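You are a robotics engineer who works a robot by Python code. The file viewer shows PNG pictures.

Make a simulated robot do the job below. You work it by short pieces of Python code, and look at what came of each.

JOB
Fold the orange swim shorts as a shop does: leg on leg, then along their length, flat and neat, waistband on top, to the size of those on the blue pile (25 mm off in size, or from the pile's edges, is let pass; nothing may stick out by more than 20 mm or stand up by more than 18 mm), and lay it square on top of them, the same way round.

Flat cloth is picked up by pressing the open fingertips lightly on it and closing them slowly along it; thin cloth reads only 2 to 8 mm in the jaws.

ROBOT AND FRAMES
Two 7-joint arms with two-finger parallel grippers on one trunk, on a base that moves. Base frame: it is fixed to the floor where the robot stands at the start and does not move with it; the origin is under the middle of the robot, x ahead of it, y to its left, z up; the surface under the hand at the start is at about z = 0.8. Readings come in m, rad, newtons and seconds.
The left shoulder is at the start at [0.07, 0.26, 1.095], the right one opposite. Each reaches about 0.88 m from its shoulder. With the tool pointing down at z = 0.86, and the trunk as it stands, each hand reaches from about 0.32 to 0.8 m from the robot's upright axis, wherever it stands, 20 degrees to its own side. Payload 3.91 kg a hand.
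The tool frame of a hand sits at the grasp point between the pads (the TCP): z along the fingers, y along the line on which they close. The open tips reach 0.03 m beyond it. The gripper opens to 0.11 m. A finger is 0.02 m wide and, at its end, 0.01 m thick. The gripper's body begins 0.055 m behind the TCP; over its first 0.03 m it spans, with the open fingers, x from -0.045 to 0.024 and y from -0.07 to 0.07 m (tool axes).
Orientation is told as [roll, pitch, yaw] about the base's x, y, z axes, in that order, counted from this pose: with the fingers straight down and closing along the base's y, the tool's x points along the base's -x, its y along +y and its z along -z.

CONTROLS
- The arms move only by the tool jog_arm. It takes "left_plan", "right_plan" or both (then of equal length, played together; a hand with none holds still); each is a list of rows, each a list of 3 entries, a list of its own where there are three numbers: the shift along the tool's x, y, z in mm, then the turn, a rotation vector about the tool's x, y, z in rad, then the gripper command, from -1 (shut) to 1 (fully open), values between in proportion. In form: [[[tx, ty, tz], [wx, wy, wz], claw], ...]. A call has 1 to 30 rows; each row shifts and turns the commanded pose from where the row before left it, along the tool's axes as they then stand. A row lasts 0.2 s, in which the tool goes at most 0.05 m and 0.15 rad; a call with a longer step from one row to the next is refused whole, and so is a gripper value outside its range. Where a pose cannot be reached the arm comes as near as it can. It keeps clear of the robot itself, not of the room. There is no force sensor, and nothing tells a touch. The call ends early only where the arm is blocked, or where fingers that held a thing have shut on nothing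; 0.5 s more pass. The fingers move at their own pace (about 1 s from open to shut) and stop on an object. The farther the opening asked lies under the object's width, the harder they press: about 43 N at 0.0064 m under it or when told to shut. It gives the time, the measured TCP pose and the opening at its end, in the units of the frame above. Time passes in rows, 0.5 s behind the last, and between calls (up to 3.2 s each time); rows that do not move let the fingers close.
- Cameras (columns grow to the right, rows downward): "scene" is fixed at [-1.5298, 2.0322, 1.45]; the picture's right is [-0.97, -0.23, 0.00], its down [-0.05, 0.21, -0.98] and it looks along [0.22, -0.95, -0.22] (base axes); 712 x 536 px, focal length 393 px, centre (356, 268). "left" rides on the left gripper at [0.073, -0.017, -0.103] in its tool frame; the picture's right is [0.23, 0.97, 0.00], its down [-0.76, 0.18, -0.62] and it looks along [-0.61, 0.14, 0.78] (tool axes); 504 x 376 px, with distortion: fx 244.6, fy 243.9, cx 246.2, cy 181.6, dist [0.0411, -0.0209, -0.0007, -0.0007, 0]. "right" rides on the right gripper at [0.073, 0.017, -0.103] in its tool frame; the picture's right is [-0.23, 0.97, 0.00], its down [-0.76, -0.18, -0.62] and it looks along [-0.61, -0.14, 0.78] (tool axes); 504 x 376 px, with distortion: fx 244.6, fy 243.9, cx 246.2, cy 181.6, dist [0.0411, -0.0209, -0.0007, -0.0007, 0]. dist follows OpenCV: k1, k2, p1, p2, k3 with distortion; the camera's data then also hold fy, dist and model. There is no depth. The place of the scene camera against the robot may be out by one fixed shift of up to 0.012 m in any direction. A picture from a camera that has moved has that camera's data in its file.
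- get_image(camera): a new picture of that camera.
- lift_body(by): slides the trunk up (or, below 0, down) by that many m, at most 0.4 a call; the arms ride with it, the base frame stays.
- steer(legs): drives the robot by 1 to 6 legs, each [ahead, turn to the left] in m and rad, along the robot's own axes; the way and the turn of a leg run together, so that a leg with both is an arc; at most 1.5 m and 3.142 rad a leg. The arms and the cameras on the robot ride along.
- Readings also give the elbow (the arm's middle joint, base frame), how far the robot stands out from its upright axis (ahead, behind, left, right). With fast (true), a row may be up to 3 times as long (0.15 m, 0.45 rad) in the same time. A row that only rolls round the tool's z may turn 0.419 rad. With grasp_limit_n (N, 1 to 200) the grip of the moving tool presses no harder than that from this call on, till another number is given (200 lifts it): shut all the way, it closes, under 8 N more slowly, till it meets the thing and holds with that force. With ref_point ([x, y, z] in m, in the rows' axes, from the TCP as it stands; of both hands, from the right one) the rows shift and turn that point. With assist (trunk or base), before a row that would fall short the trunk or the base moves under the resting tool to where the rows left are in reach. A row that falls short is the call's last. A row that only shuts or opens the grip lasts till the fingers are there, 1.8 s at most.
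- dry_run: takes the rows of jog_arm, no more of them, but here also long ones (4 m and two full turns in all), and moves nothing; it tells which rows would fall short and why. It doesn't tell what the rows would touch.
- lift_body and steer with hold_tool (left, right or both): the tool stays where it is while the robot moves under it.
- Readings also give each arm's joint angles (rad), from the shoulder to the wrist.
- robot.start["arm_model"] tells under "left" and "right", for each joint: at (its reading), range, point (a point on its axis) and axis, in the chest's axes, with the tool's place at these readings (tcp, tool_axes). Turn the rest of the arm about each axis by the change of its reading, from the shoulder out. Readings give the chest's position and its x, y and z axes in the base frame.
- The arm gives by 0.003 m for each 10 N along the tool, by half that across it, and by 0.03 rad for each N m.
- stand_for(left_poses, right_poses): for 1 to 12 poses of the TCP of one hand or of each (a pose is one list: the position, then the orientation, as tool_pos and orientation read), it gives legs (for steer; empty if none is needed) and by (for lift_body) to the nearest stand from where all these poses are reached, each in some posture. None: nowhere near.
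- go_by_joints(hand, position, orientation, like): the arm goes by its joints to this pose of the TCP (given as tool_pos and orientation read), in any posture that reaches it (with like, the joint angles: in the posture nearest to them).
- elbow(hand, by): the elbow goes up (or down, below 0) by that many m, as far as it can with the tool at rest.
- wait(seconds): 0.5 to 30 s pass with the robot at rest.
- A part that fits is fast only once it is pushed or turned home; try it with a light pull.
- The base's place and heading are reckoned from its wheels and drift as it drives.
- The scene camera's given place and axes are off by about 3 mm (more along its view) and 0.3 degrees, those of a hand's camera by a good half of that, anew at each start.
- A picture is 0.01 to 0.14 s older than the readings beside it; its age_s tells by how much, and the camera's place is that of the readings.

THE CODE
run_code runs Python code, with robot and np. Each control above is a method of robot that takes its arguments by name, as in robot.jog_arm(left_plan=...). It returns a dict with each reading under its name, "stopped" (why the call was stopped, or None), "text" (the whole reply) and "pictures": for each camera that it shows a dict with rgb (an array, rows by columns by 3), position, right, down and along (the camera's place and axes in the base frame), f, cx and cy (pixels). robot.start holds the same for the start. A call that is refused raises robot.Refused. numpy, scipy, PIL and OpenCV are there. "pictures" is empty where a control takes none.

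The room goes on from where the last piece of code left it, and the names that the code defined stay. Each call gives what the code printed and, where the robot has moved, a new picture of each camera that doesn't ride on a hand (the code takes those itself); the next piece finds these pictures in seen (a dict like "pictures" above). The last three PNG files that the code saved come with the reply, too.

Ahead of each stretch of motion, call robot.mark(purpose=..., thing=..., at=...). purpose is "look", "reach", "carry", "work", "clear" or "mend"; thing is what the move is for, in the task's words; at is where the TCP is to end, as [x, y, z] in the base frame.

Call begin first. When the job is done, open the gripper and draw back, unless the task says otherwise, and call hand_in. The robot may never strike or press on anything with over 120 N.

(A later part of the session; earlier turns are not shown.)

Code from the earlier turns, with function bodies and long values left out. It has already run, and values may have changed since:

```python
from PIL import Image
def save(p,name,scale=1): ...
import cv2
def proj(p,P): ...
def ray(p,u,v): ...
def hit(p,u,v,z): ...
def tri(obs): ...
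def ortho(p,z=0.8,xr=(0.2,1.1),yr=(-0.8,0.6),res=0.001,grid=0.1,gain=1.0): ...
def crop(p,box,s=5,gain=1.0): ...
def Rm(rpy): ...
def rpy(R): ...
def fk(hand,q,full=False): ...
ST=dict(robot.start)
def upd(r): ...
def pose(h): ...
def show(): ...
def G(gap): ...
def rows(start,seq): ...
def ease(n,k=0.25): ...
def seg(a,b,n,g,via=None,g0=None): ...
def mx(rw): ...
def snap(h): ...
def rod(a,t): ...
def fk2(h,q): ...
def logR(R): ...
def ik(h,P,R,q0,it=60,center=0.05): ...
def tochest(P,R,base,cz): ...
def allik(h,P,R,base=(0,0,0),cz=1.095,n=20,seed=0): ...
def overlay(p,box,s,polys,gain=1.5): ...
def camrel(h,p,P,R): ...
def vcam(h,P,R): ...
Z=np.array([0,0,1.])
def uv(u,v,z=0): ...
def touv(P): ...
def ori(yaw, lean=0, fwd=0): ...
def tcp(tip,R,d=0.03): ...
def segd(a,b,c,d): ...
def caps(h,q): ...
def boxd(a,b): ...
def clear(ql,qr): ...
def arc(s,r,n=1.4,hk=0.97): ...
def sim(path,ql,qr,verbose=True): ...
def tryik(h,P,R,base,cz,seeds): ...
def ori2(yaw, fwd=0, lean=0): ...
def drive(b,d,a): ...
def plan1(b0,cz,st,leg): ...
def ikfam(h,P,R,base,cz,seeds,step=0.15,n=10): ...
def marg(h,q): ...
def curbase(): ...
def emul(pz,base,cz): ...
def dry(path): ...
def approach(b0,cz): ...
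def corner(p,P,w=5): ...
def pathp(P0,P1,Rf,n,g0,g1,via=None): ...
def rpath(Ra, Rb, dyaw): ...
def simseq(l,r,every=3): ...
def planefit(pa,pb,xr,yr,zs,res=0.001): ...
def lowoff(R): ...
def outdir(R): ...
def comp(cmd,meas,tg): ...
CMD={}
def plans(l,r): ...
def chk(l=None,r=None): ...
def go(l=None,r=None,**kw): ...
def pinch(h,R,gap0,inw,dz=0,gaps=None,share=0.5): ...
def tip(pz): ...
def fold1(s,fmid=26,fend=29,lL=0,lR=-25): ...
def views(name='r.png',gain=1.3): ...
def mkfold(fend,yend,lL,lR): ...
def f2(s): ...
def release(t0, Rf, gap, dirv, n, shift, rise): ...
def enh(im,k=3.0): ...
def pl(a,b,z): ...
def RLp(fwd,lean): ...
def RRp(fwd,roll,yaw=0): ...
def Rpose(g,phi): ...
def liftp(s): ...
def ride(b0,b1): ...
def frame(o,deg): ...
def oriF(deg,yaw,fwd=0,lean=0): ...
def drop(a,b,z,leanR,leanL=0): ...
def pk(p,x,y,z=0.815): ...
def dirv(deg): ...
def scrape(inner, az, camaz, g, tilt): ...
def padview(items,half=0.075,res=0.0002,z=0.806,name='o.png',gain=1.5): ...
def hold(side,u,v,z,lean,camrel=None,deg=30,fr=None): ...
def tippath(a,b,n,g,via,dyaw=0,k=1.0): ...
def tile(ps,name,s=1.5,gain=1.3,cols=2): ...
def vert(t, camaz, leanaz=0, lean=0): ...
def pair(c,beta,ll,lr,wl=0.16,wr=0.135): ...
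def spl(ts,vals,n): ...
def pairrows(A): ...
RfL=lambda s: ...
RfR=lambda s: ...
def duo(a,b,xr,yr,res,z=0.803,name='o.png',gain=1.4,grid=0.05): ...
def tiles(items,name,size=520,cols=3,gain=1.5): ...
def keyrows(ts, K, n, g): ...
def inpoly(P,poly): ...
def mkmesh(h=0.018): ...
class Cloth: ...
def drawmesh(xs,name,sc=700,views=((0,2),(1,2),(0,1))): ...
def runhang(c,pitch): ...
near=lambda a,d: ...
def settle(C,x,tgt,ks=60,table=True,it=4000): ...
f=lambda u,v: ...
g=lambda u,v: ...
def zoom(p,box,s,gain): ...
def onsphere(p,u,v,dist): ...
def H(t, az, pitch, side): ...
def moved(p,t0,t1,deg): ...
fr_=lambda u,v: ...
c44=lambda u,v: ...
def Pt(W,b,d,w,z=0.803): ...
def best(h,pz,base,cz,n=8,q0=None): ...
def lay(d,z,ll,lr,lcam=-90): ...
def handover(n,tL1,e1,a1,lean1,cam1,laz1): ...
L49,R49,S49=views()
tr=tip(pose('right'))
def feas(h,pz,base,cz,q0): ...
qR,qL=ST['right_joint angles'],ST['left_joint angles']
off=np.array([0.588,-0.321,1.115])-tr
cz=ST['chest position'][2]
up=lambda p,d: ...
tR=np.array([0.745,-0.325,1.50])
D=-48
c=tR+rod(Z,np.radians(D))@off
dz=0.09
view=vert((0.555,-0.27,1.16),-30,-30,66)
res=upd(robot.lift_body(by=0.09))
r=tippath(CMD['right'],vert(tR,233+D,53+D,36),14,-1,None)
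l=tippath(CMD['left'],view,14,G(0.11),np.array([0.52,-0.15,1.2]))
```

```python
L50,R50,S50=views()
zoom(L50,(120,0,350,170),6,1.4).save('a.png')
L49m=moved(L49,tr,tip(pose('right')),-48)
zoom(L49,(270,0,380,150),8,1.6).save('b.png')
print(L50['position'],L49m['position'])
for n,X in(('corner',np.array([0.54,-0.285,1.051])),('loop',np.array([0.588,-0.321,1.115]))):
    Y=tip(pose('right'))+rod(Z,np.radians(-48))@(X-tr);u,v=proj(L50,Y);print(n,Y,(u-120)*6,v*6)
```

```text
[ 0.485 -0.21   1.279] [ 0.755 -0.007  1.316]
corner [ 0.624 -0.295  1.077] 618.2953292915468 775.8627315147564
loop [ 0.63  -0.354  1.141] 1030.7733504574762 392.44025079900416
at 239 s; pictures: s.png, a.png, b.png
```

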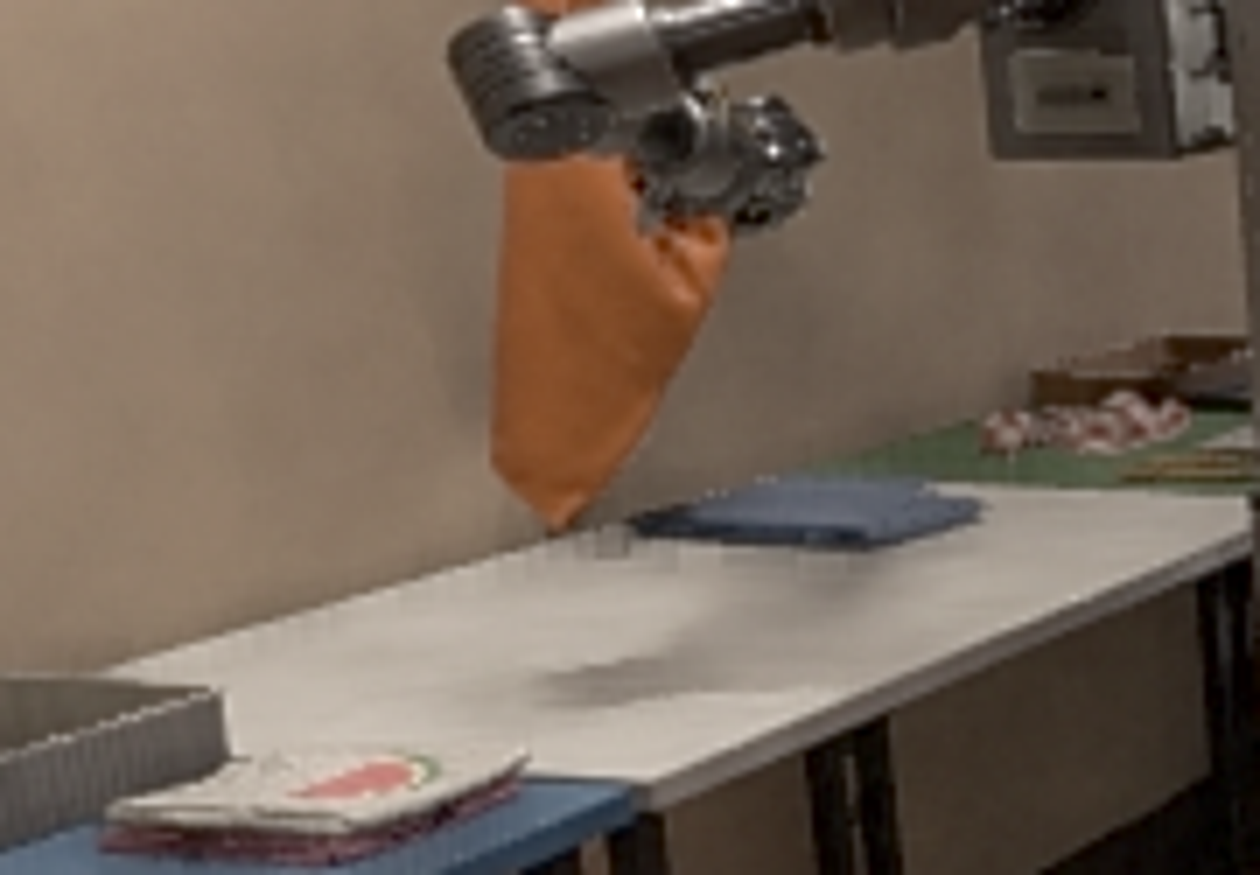

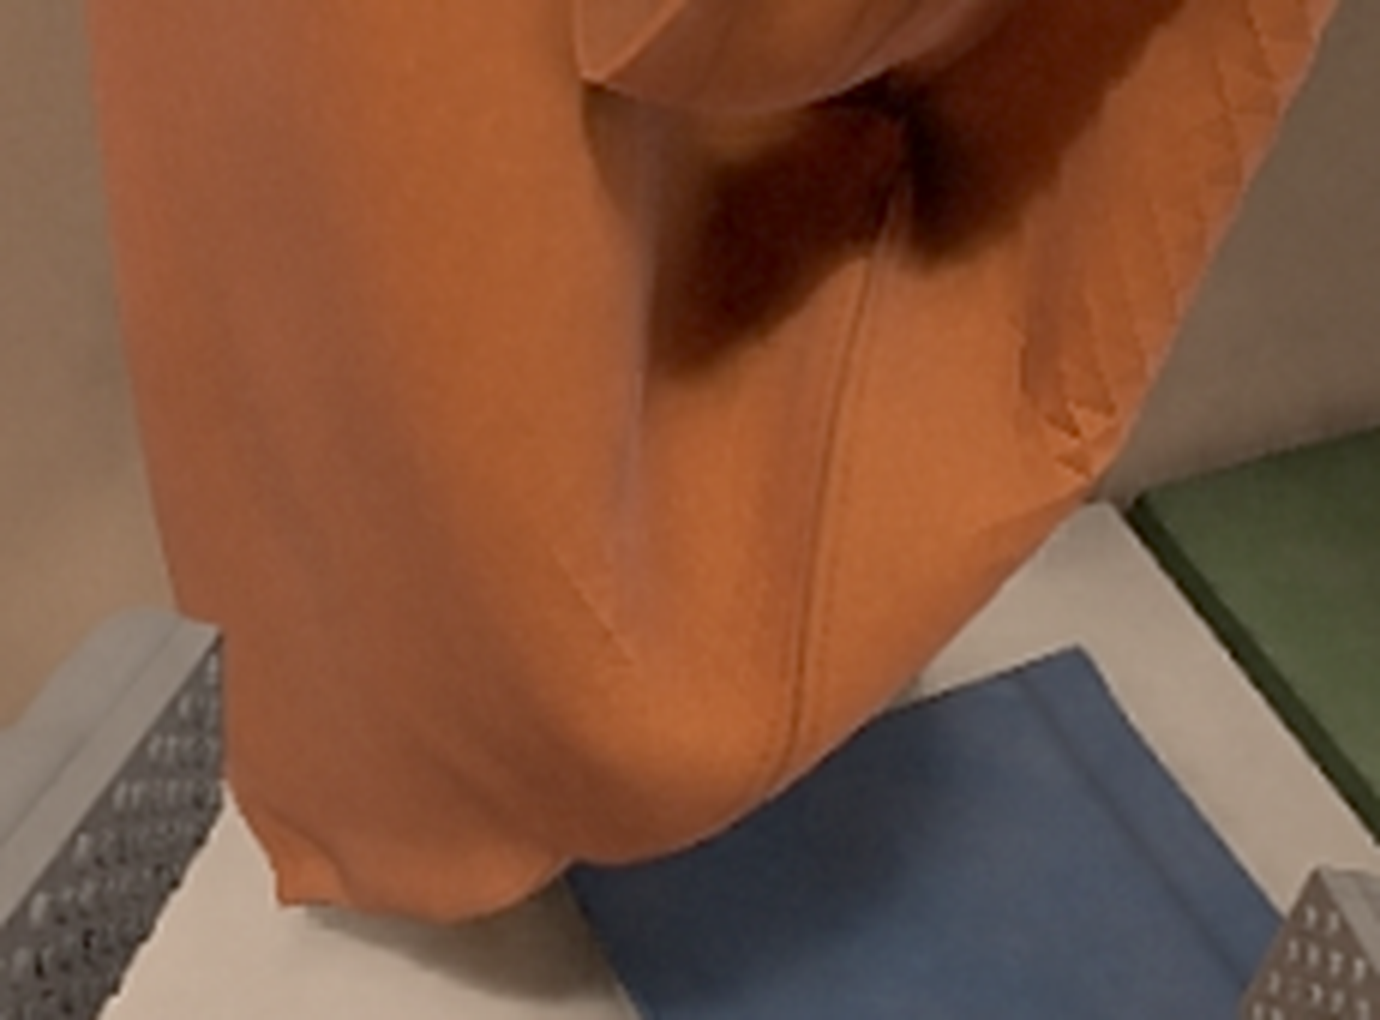

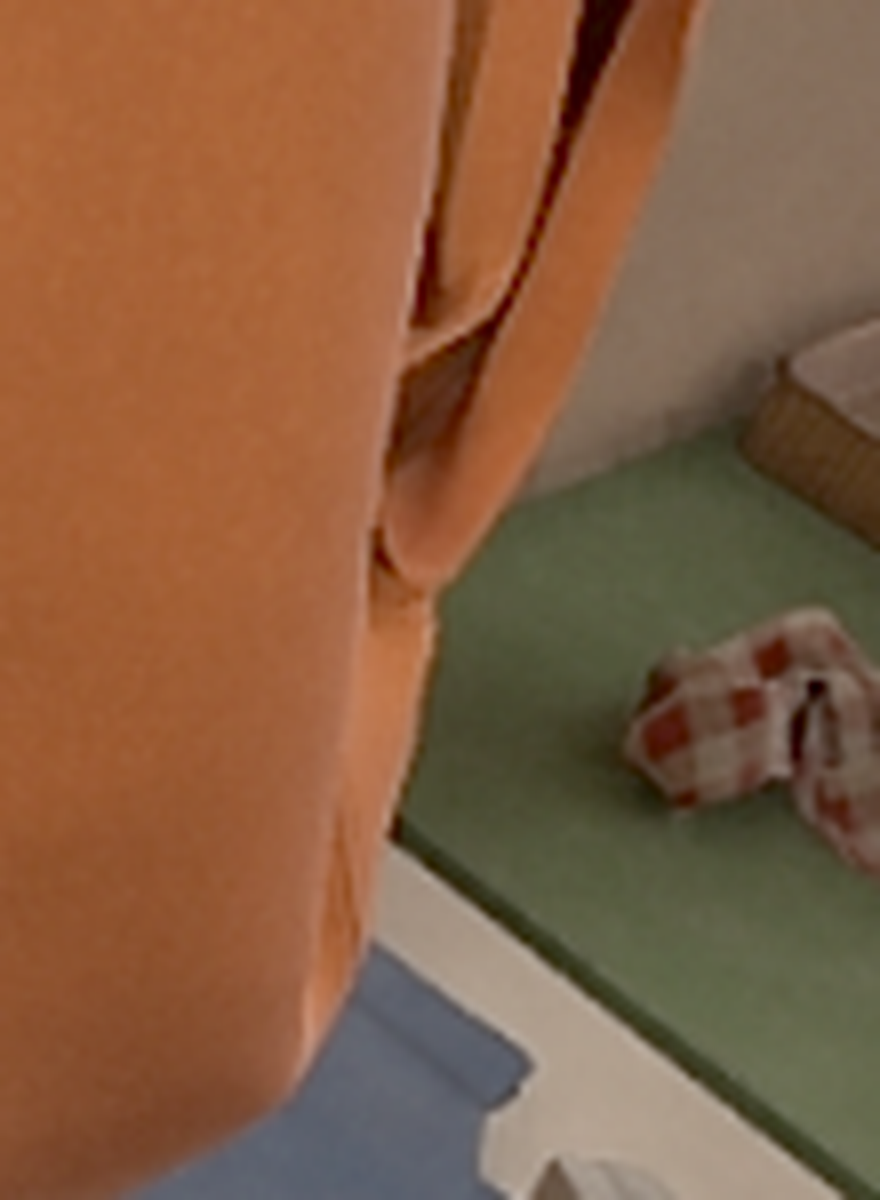

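```python
view=vert((0.56,-0.275,1.215),-30,-30,98)
l=tippath(CMD['left'],view,7,G(0.11),None)
print(mx(rows(CMD['left'],l)))
if chk(l):
    robot.mark(purpose='look',thing='orange swim shorts: the free waist corner',at=view[0].round(3).tolist())
    go(l);show();L51,R51,S51=views();zoom(L51,(120,0,380,230),5,1.5).save('a.png');zoom(S51,(90,150,165,280),8,1.5).save('s.png')
```

```text
(np.float64(6.51808576193962), np.float64(0.09286))
every row is in reach
left meas-cmd mm [ 1.328 -1.054 -0.425] rot [ 0. -0.  0.]
right meas-cmd mm [ 1.066  0.037 -0.371] rot [0.002 0.001 0.   ]
left [0.5356, -0.2612, 1.2104] [-3.138, 1.431, -0.52] gap 0.1099 q [0.843, 0.646, -1.813, 2.251, 0.967, -0.377, -2.677] el [0.286, 0.104, 1.198]
right [0.7285, -0.3265, 1.5239] [0.003, -0.628, 0.086] gap 0.0019 q [2.466, -0.073, -2.105, 1.178, -1.234, 0.431, 2.923] el [0.448, -0.546, 1.699]
base [0.0949, -0.4173, 0.224] chest [0.0936, -0.4156, 1.4163] t 240.4 stopped None
at 241 s; pictures: scene, r.png, a.png, s.png
```

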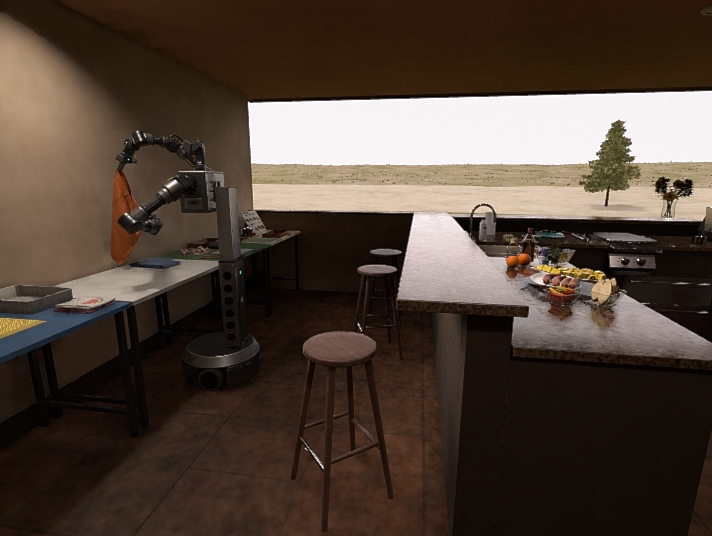

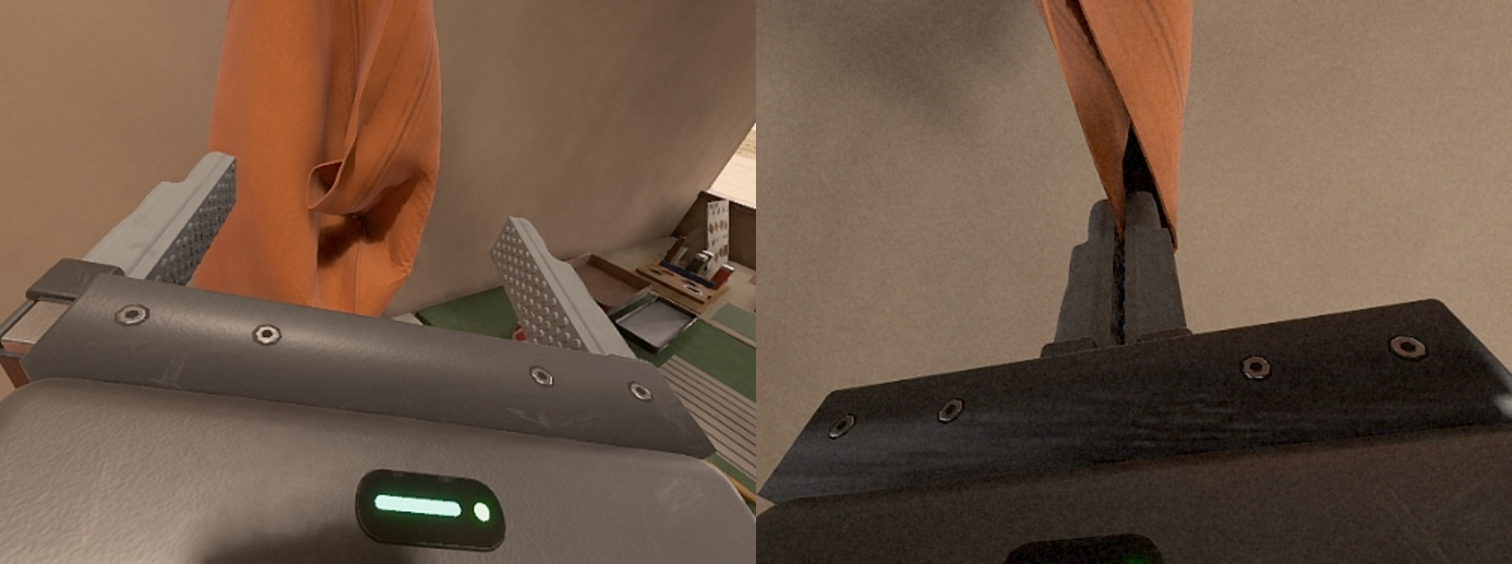

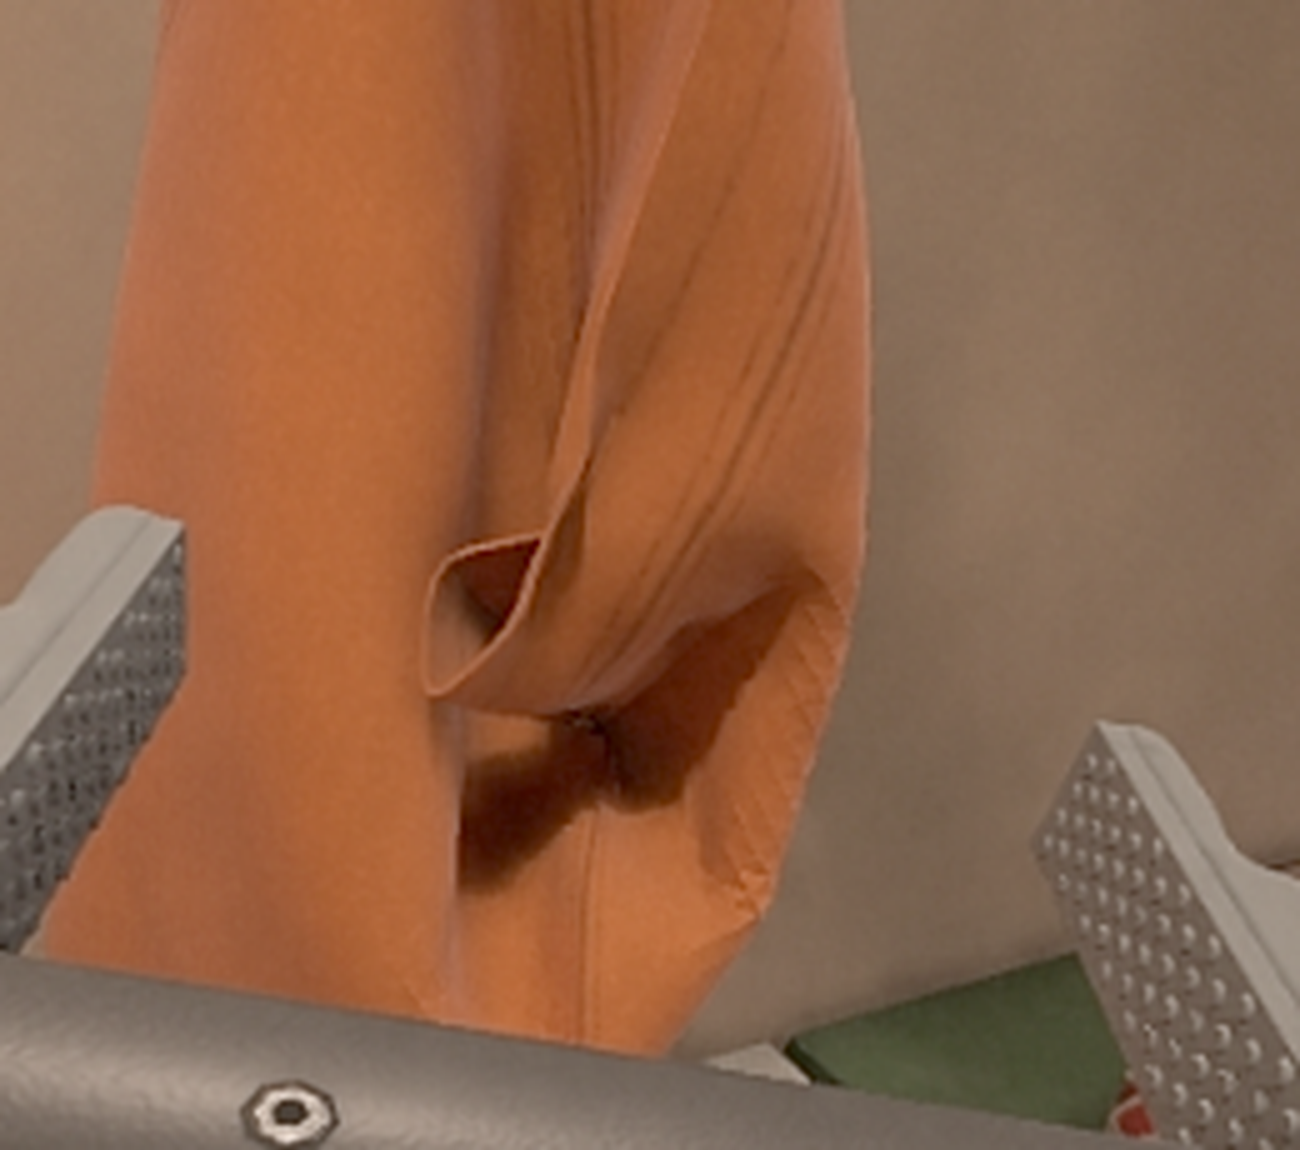

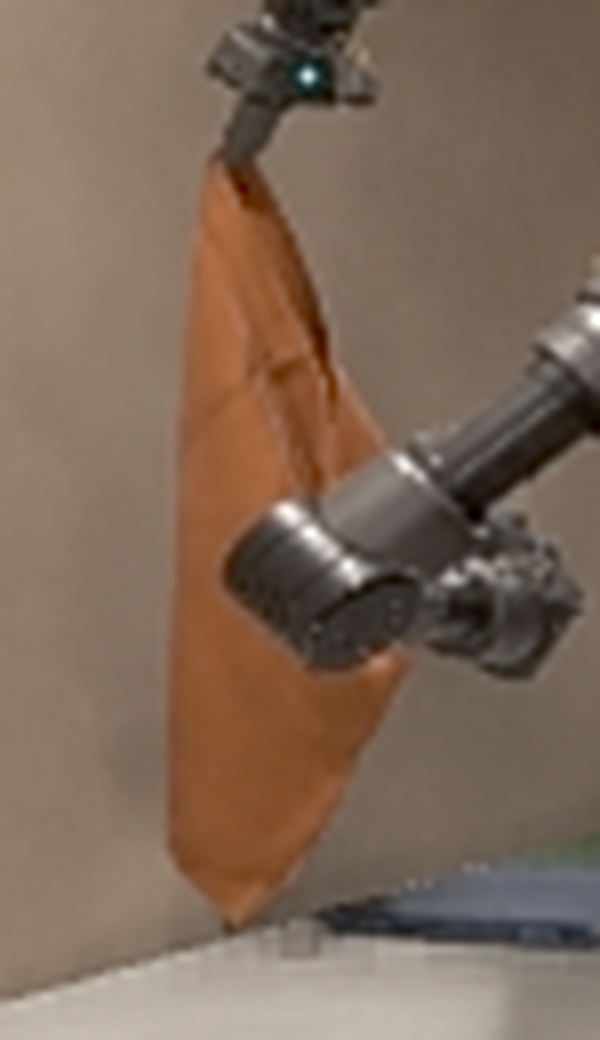

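```python
L51,R51,S51=views();zoom(L51,(180,70,290,180),10,1.6).save('a.png')
trn=tip(pose('right'))
def T3(obs):
    X,e=tri(obs);print(X,np.round(e,4),'dist',np.linalg.norm(X-trn).round(3));return X
c51=(L51,120+435/5,695/5);c50=(L50,120+590/6,80/6)
print('50/51');T3([c51,c50])
for uv in((430,585),(390,520),(405,365),(500,300)):
    print(uv);T3([c51,c50,(L49m,270+uv[0]/8,uv[1]/8)])
print('front bulge');T3([(L51,120+760/5,915/5),(L50,120+1090/6,478/6)])
print('dent');T3([(L51,120+600/5,735/5),(L50,120+895/6,115/6)])
d=ray(*c51)
for t in(0.16,0.18,0.2,0.22,0.24,0.26,0.28,0.3):
    X=L51['position']+d*t;u,v=proj(L49m,X);u2,v2=proj(L50,X);print(t,X,np.linalg.norm(X-trn).round(3),'L49',((u-270)*8).round(),(v*8).round(),'L50',((u2-120)*6).round(),(v2*6).round())
```

```text
50/51
[ 0.636 -0.285  1.183] [0.003 0.003] dist 0.338
(430, 585)
[ 0.652 -0.293  1.174] [0.004 0.003 0.001] dist 0.341
(390, 520)
[ 0.659 -0.297  1.173] [0.003 0.005 0.005] dist 0.339
(405, 365)
[ 0.661 -0.3    1.179] [0.008 0.011 0.018] dist 0.333
(500, 300)
[ 0.651 -0.296  1.186] [0.011 0.013 0.023] dist 0.329
front bulge
[ 0.613 -0.36   1.14 ] [0.003 0.003] dist 0.386
dent
[ 0.671 -0.349  1.155] [0.002 0.002] dist 0.353
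0.16 [ 0.578 -0.259  1.208] 0.343 L49 1121.0 619.0 L50 628.0 265.0
0.18 [ 0.594 -0.267  1.2  ] 0.341 L49 949.0 604.0 L50 635.0 207.0
0.2 [ 0.611 -0.276  1.193] 0.339 L49 789.0 590.0 L50 641.0 161.0
0.22 [ 0.627 -0.284  1.185] 0.338 L49 639.0 576.0 L50 645.0 124.0
0.24 [ 0.644 -0.293  1.178] 0.339 L49 498.0 564.0 L50 649.0 94.0
0.26 [ 0.66  -0.301  1.17 ] 0.341 L49 366.0 552.0 L50 652.0 68.0
0.28 [ 0.677 -0.31   1.163] 0.344 L49 241.0 540.0 L50 655.0 46.0
0.3 [ 0.693 -0.318  1.156] 0.348 L49 124.0 529.0 L50 657.0 28.0
at 241 s; pictures: r.png, s.png, a.png
```

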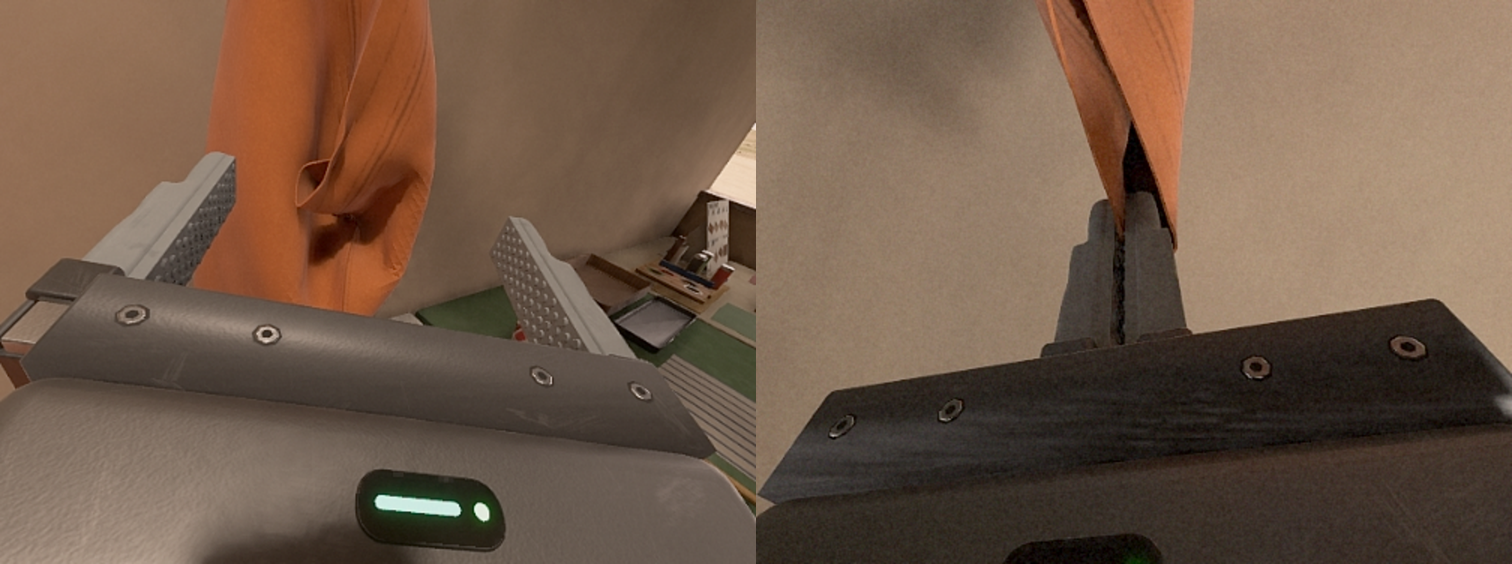

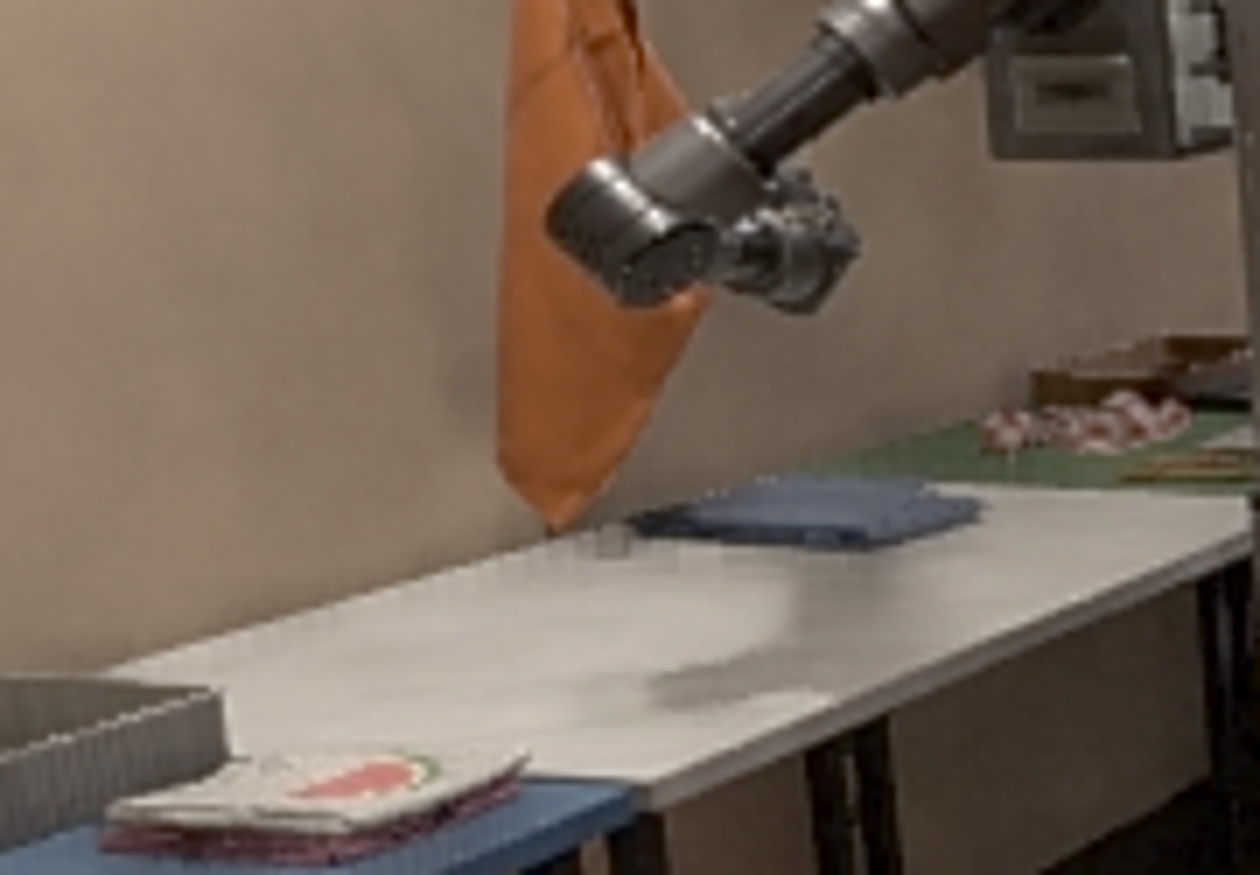

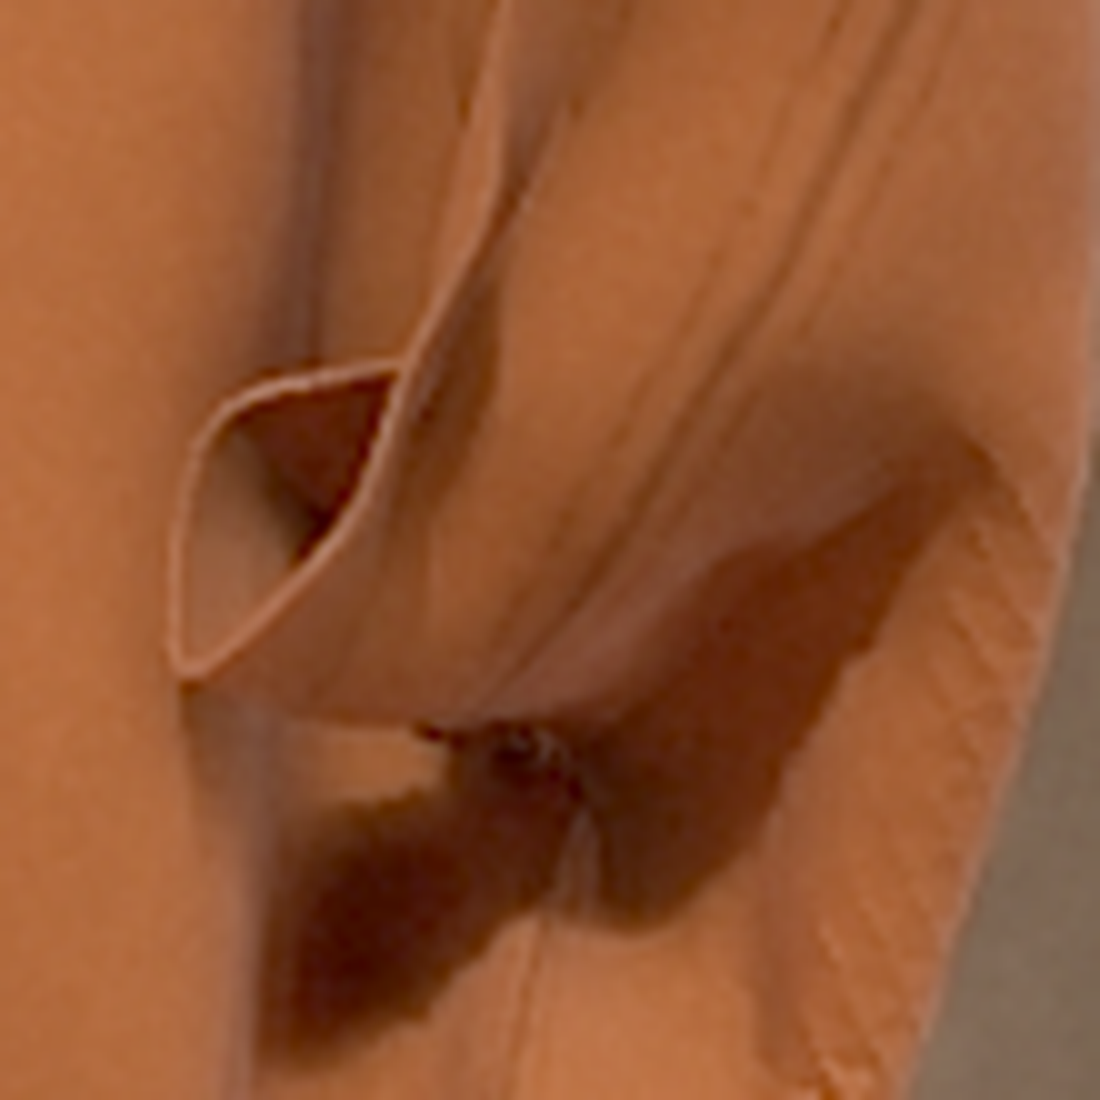

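```python
ps=[]
for i in range(8):
    robot.wait(seconds=0.5);ps.append(snap('left'))
W=Image.new('RGB',(4*360,2*360))
for i,p in enumerate(ps):W.paste(zoom(p,(180,85,270,175),4,1.6),((i%4)*360,(i//4)*360))
W.save('a.png')
def shift(a,b,box):
    A=cv2.cvtColor(a['rgb'],cv2.COLOR_RGB2GRAY).astype(np.float32);B=cv2.cvtColor(b['rgb'],cv2.COLOR_RGB2GRAY).astype(np.float32)
    T=A[box[1]:box[3],box[0]:box[2]];m=cv2.matchTemplate(B[box[1]-20:box[3]+20,box[0]-20:box[2]+20],T,cv2.TM_CCOEFF_NORMED);i=np.unravel_index(m.argmax(),m.shape);return i[1]-20,i[0]-20
print([shift(L51,p,(195,100,240,145)) for p in ps])
```

```text
[(np.int64(0), np.int64(0)), (np.int64(4), np.int64(1)), (np.int64(6), np.int64(1)), (np.int64(5), np.int64(1)), (np.int64(3), np.int64(0)), (np.int64(1), np.int64(0)), (np.int64(2), np.int64(0)), (np.int64(4), np.int64(1))]
at 247 s; pictures: scene, a.png
```

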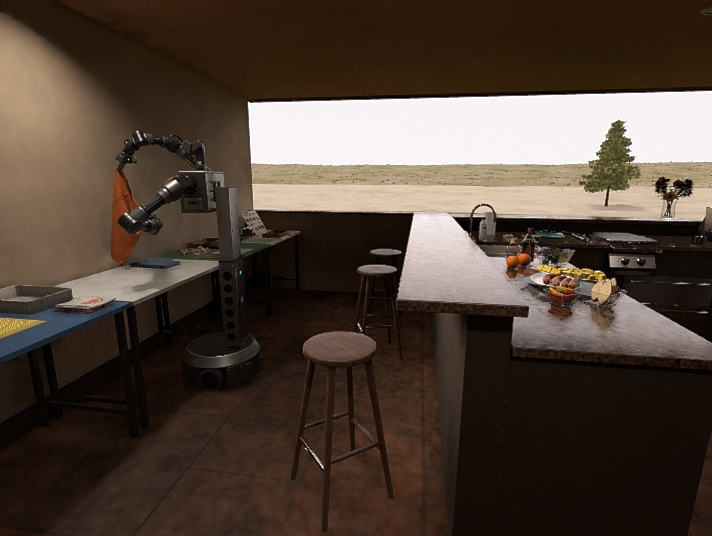

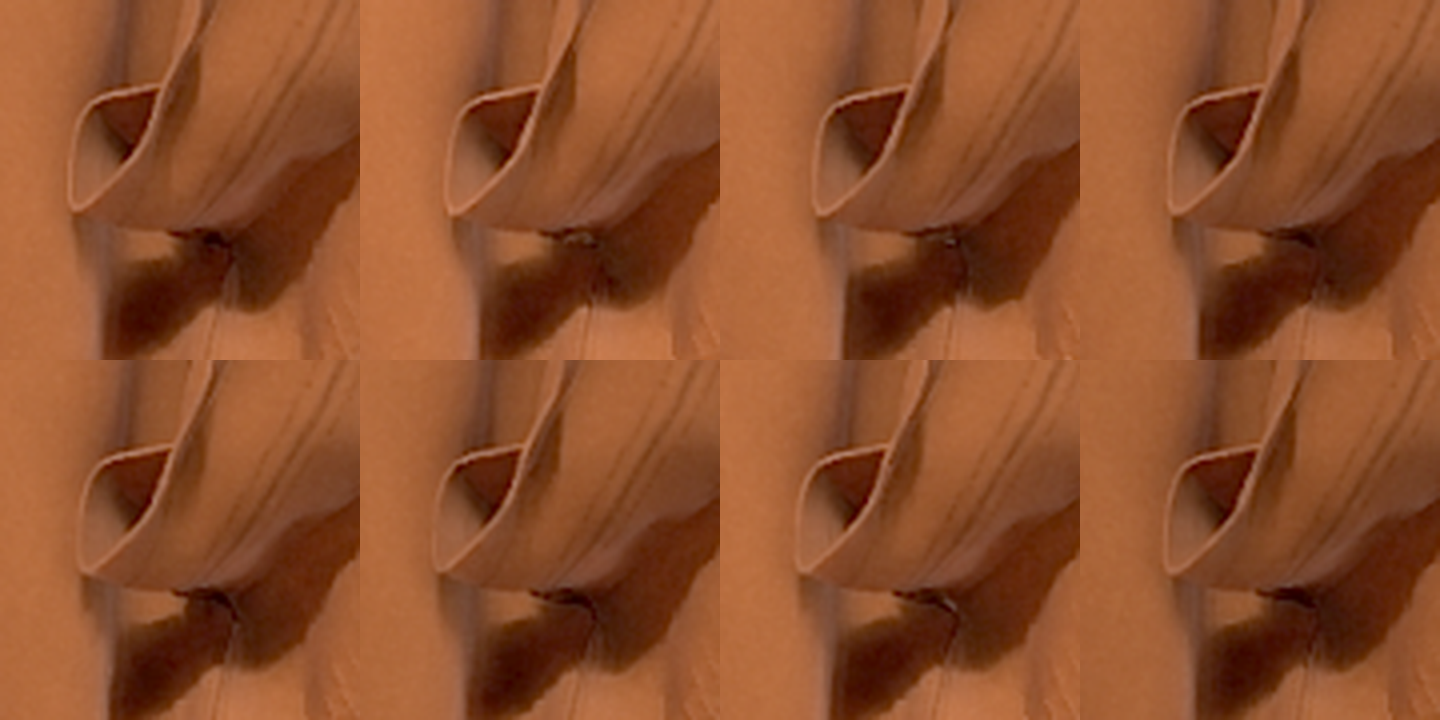

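```python
L52=ps[4]
def rollpose(t,az,pitch,roll):
    R=vert(t,az,az,pitch)[1];R=R@rod(np.array([0,0,1.]),np.radians(roll));return tcp(np.array(t,float),R),R
sp=np.array([0.647,-0.294,1.187])
R_=rollpose(sp,-52,76,28)[1]
pre=rollpose(sp+R_[:,1]*0.018-R_[:,2]*0.06,-52,76,28);print(tip(pre))
l=pathp(tip(CMD['left']),tip(pre),lambda s:rpath(CMD['left'][1],pre[1],0)(s),8,G(0.11),G(0.04));l=[(tcp(P,R),R,g) for P,R,g in l]
print(mx(rows(CMD['left'],l)))
if chk(l):
    robot.mark(purpose='reach',thing='orange swim shorts: the free waist corner',at=pre[0].round(3).tolist())
    go(l);show();L53,R53,S53=views();zoom(L53,(130,20,370,240),5,1.6).save('a.png')
```

```text
[ 0.597 -0.256  1.193]
(np.float64(7.933359313682949), np.float64(0.10667593168095603))
every row is in reach
left meas-cmd mm [ 1.046 -0.341 -0.873] rot [-0.002 -0.001  0.004]
right meas-cmd mm [ 0.866  0.237 -0.271] rot [0.002 0.001 0.   ]
left [0.5805, -0.2337, 1.1997] [-1.086, 1.03, 1.091] gap 0.0397 q [1.41, 0.794, -1.984, 2.08, 0.225, -0.18, -2.379] el [0.32, 0.159, 1.359]
right [0.7283, -0.3263, 1.524] [0.003, -0.628, 0.086] gap 0.0019 q [2.464, -0.072, -2.103, 1.183, -1.232, 0.429, 2.927] el [0.448, -0.546, 1.7]
base [0.0949, -0.4173, 0.224] chest [0.0933, -0.4154, 1.4173] t 248.6 stopped None
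at 249 s; pictures: scene, r.png, s.png, a.png
```

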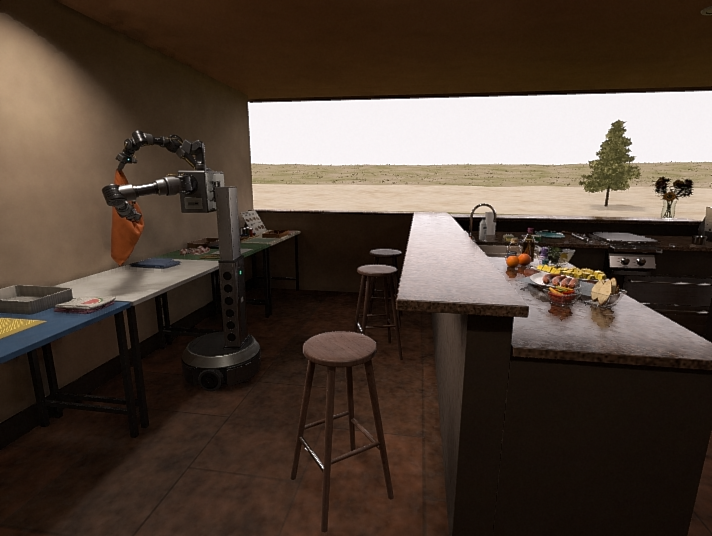

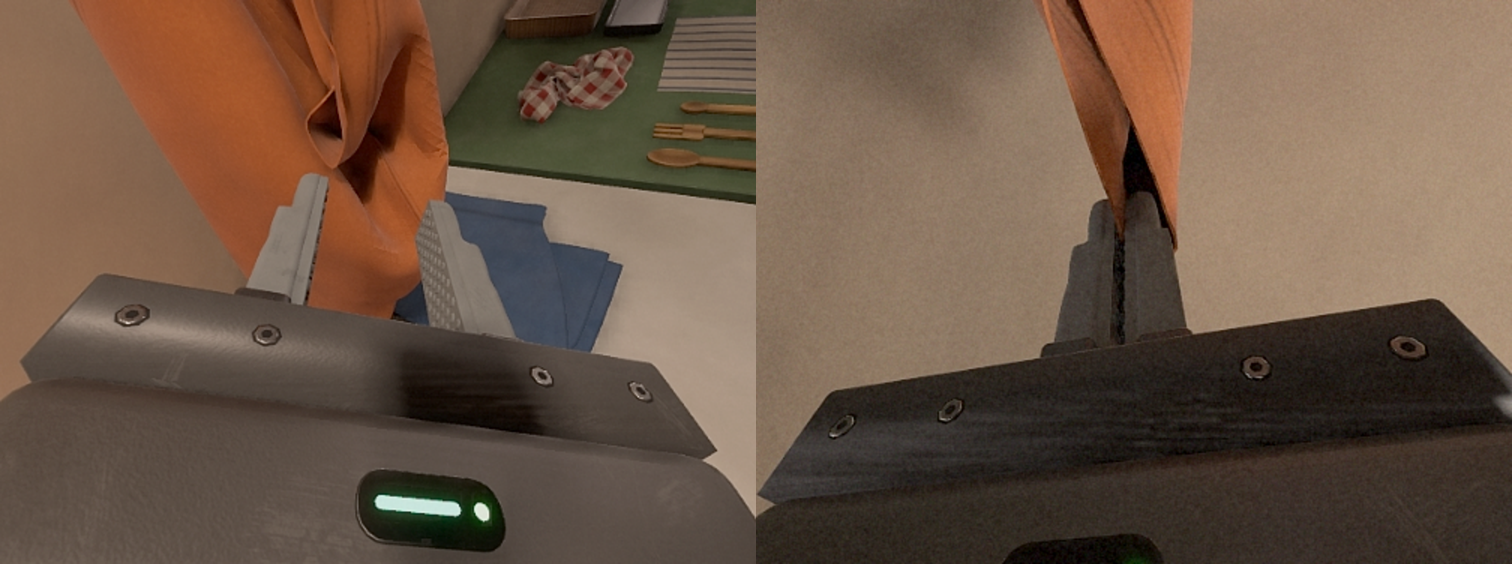

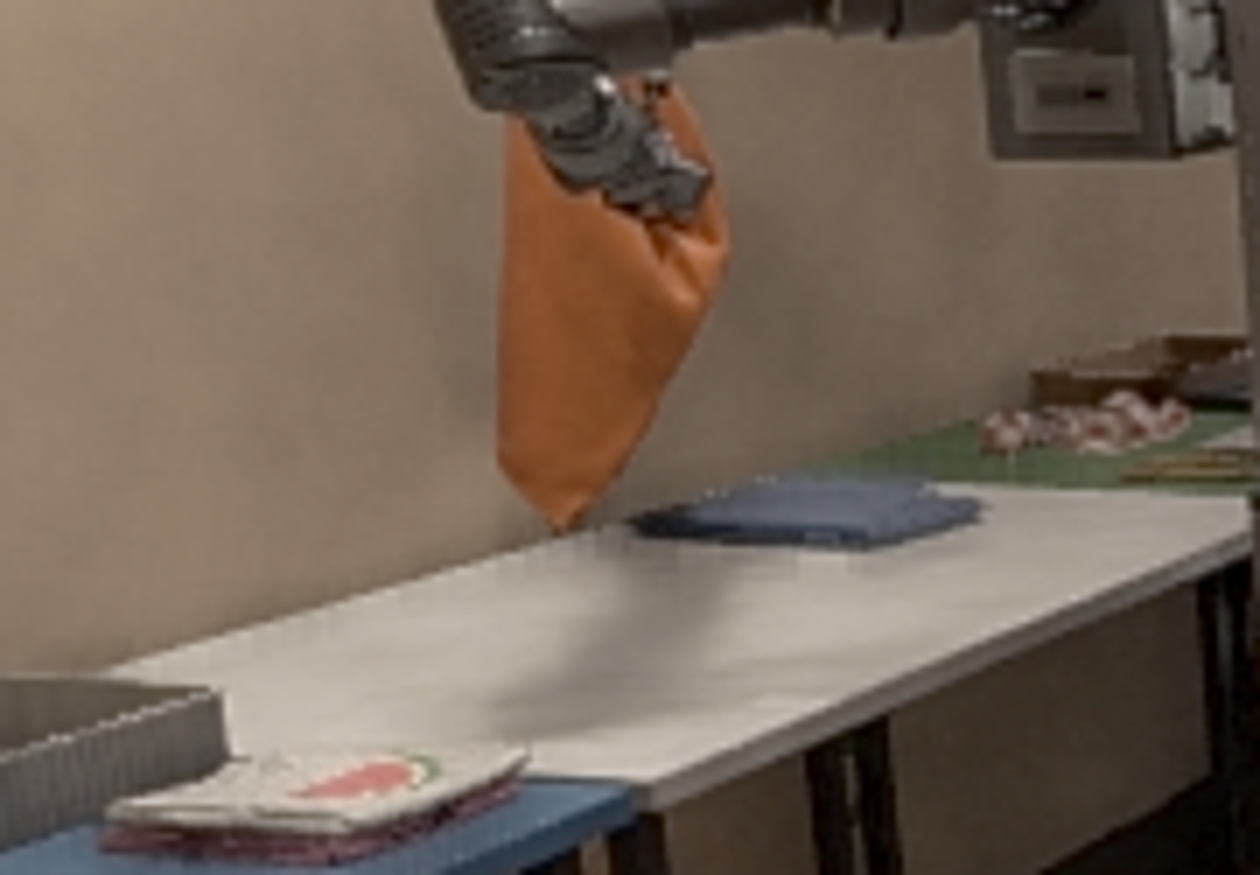

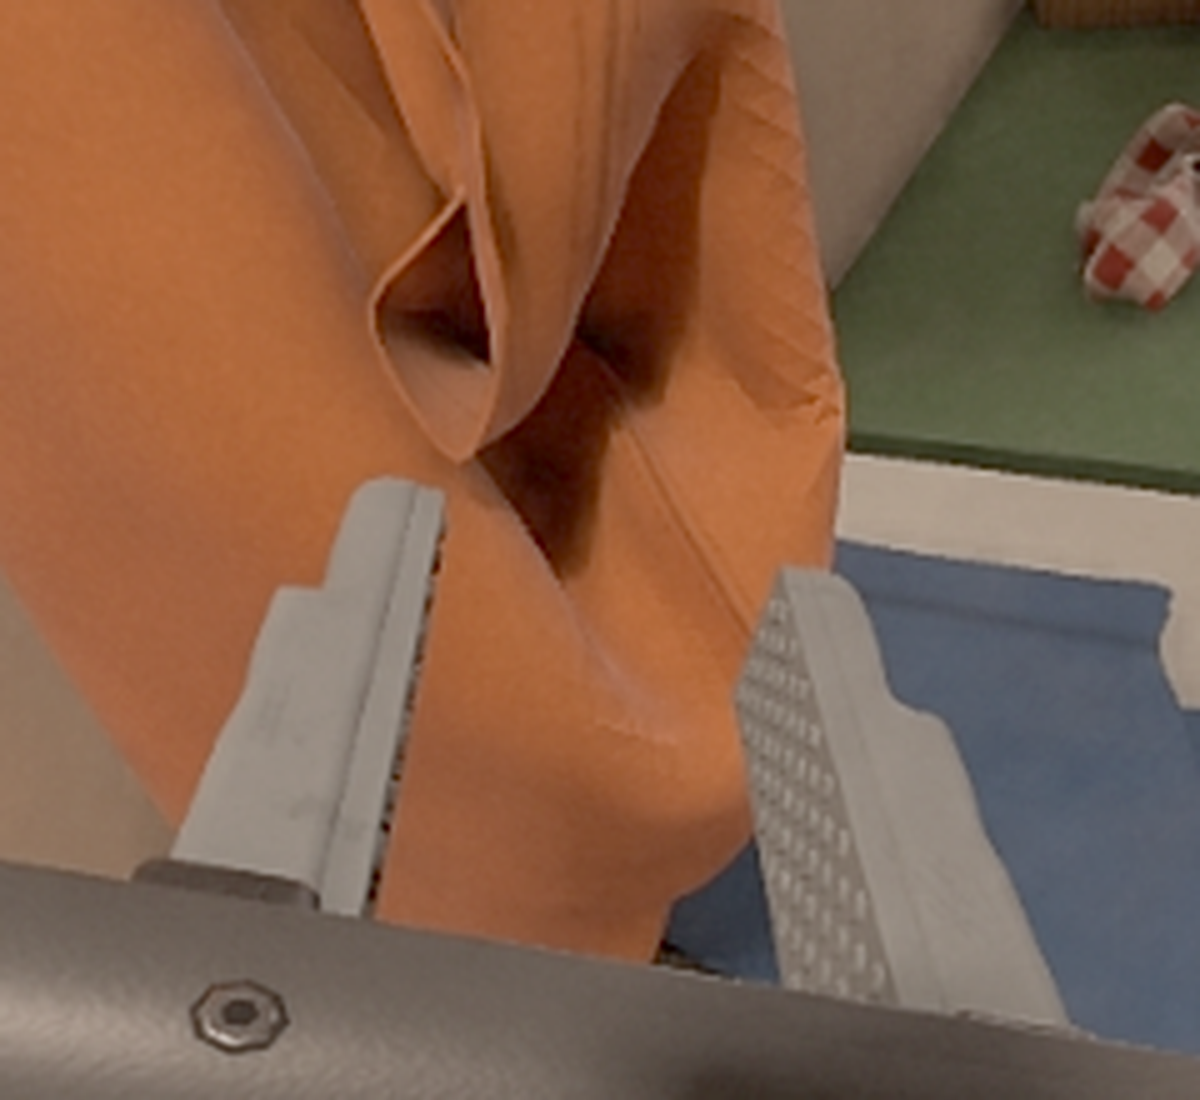

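```python
L53=snap('left');P,R=pose('left')
zoom(L53,(185,35,275,125),10,1.6).save('a.png');zoom(L52,(180,80,270,170),10,1.6).save('b.png')
for n,a,b_ in(('corner',(465,460),(88,212)),('left kink',(372,310),(97,110)),('front bend',(500,330),(150,155)),('front up',(465,85),(183,38))):
    X,e=tri([(L53,130+a[0]/5,20+a[1]/5),(L52,180+b_[0]/4,85+b_[1]/4)]);print(n,X,np.round(e,4),'tool',(R.T@(X-P)*1000).round(1))
```

```text
corner [ 0.65  -0.29   1.176] [0. 0.] tool [-10.9 -16.4  90.8]
left kink [ 0.667 -0.298  1.196] [0. 0.] tool [  5.2 -35.2 101.7]
front bend [ 0.644 -0.301  1.193] [0. 0.] tool [ 10.3 -14.7  91.3]
front up [ 0.642 -0.305  1.224] [0.004 0.004] tool [ 38.7 -25.1  85.8]
at 249 s; pictures: a.png, b.png
```

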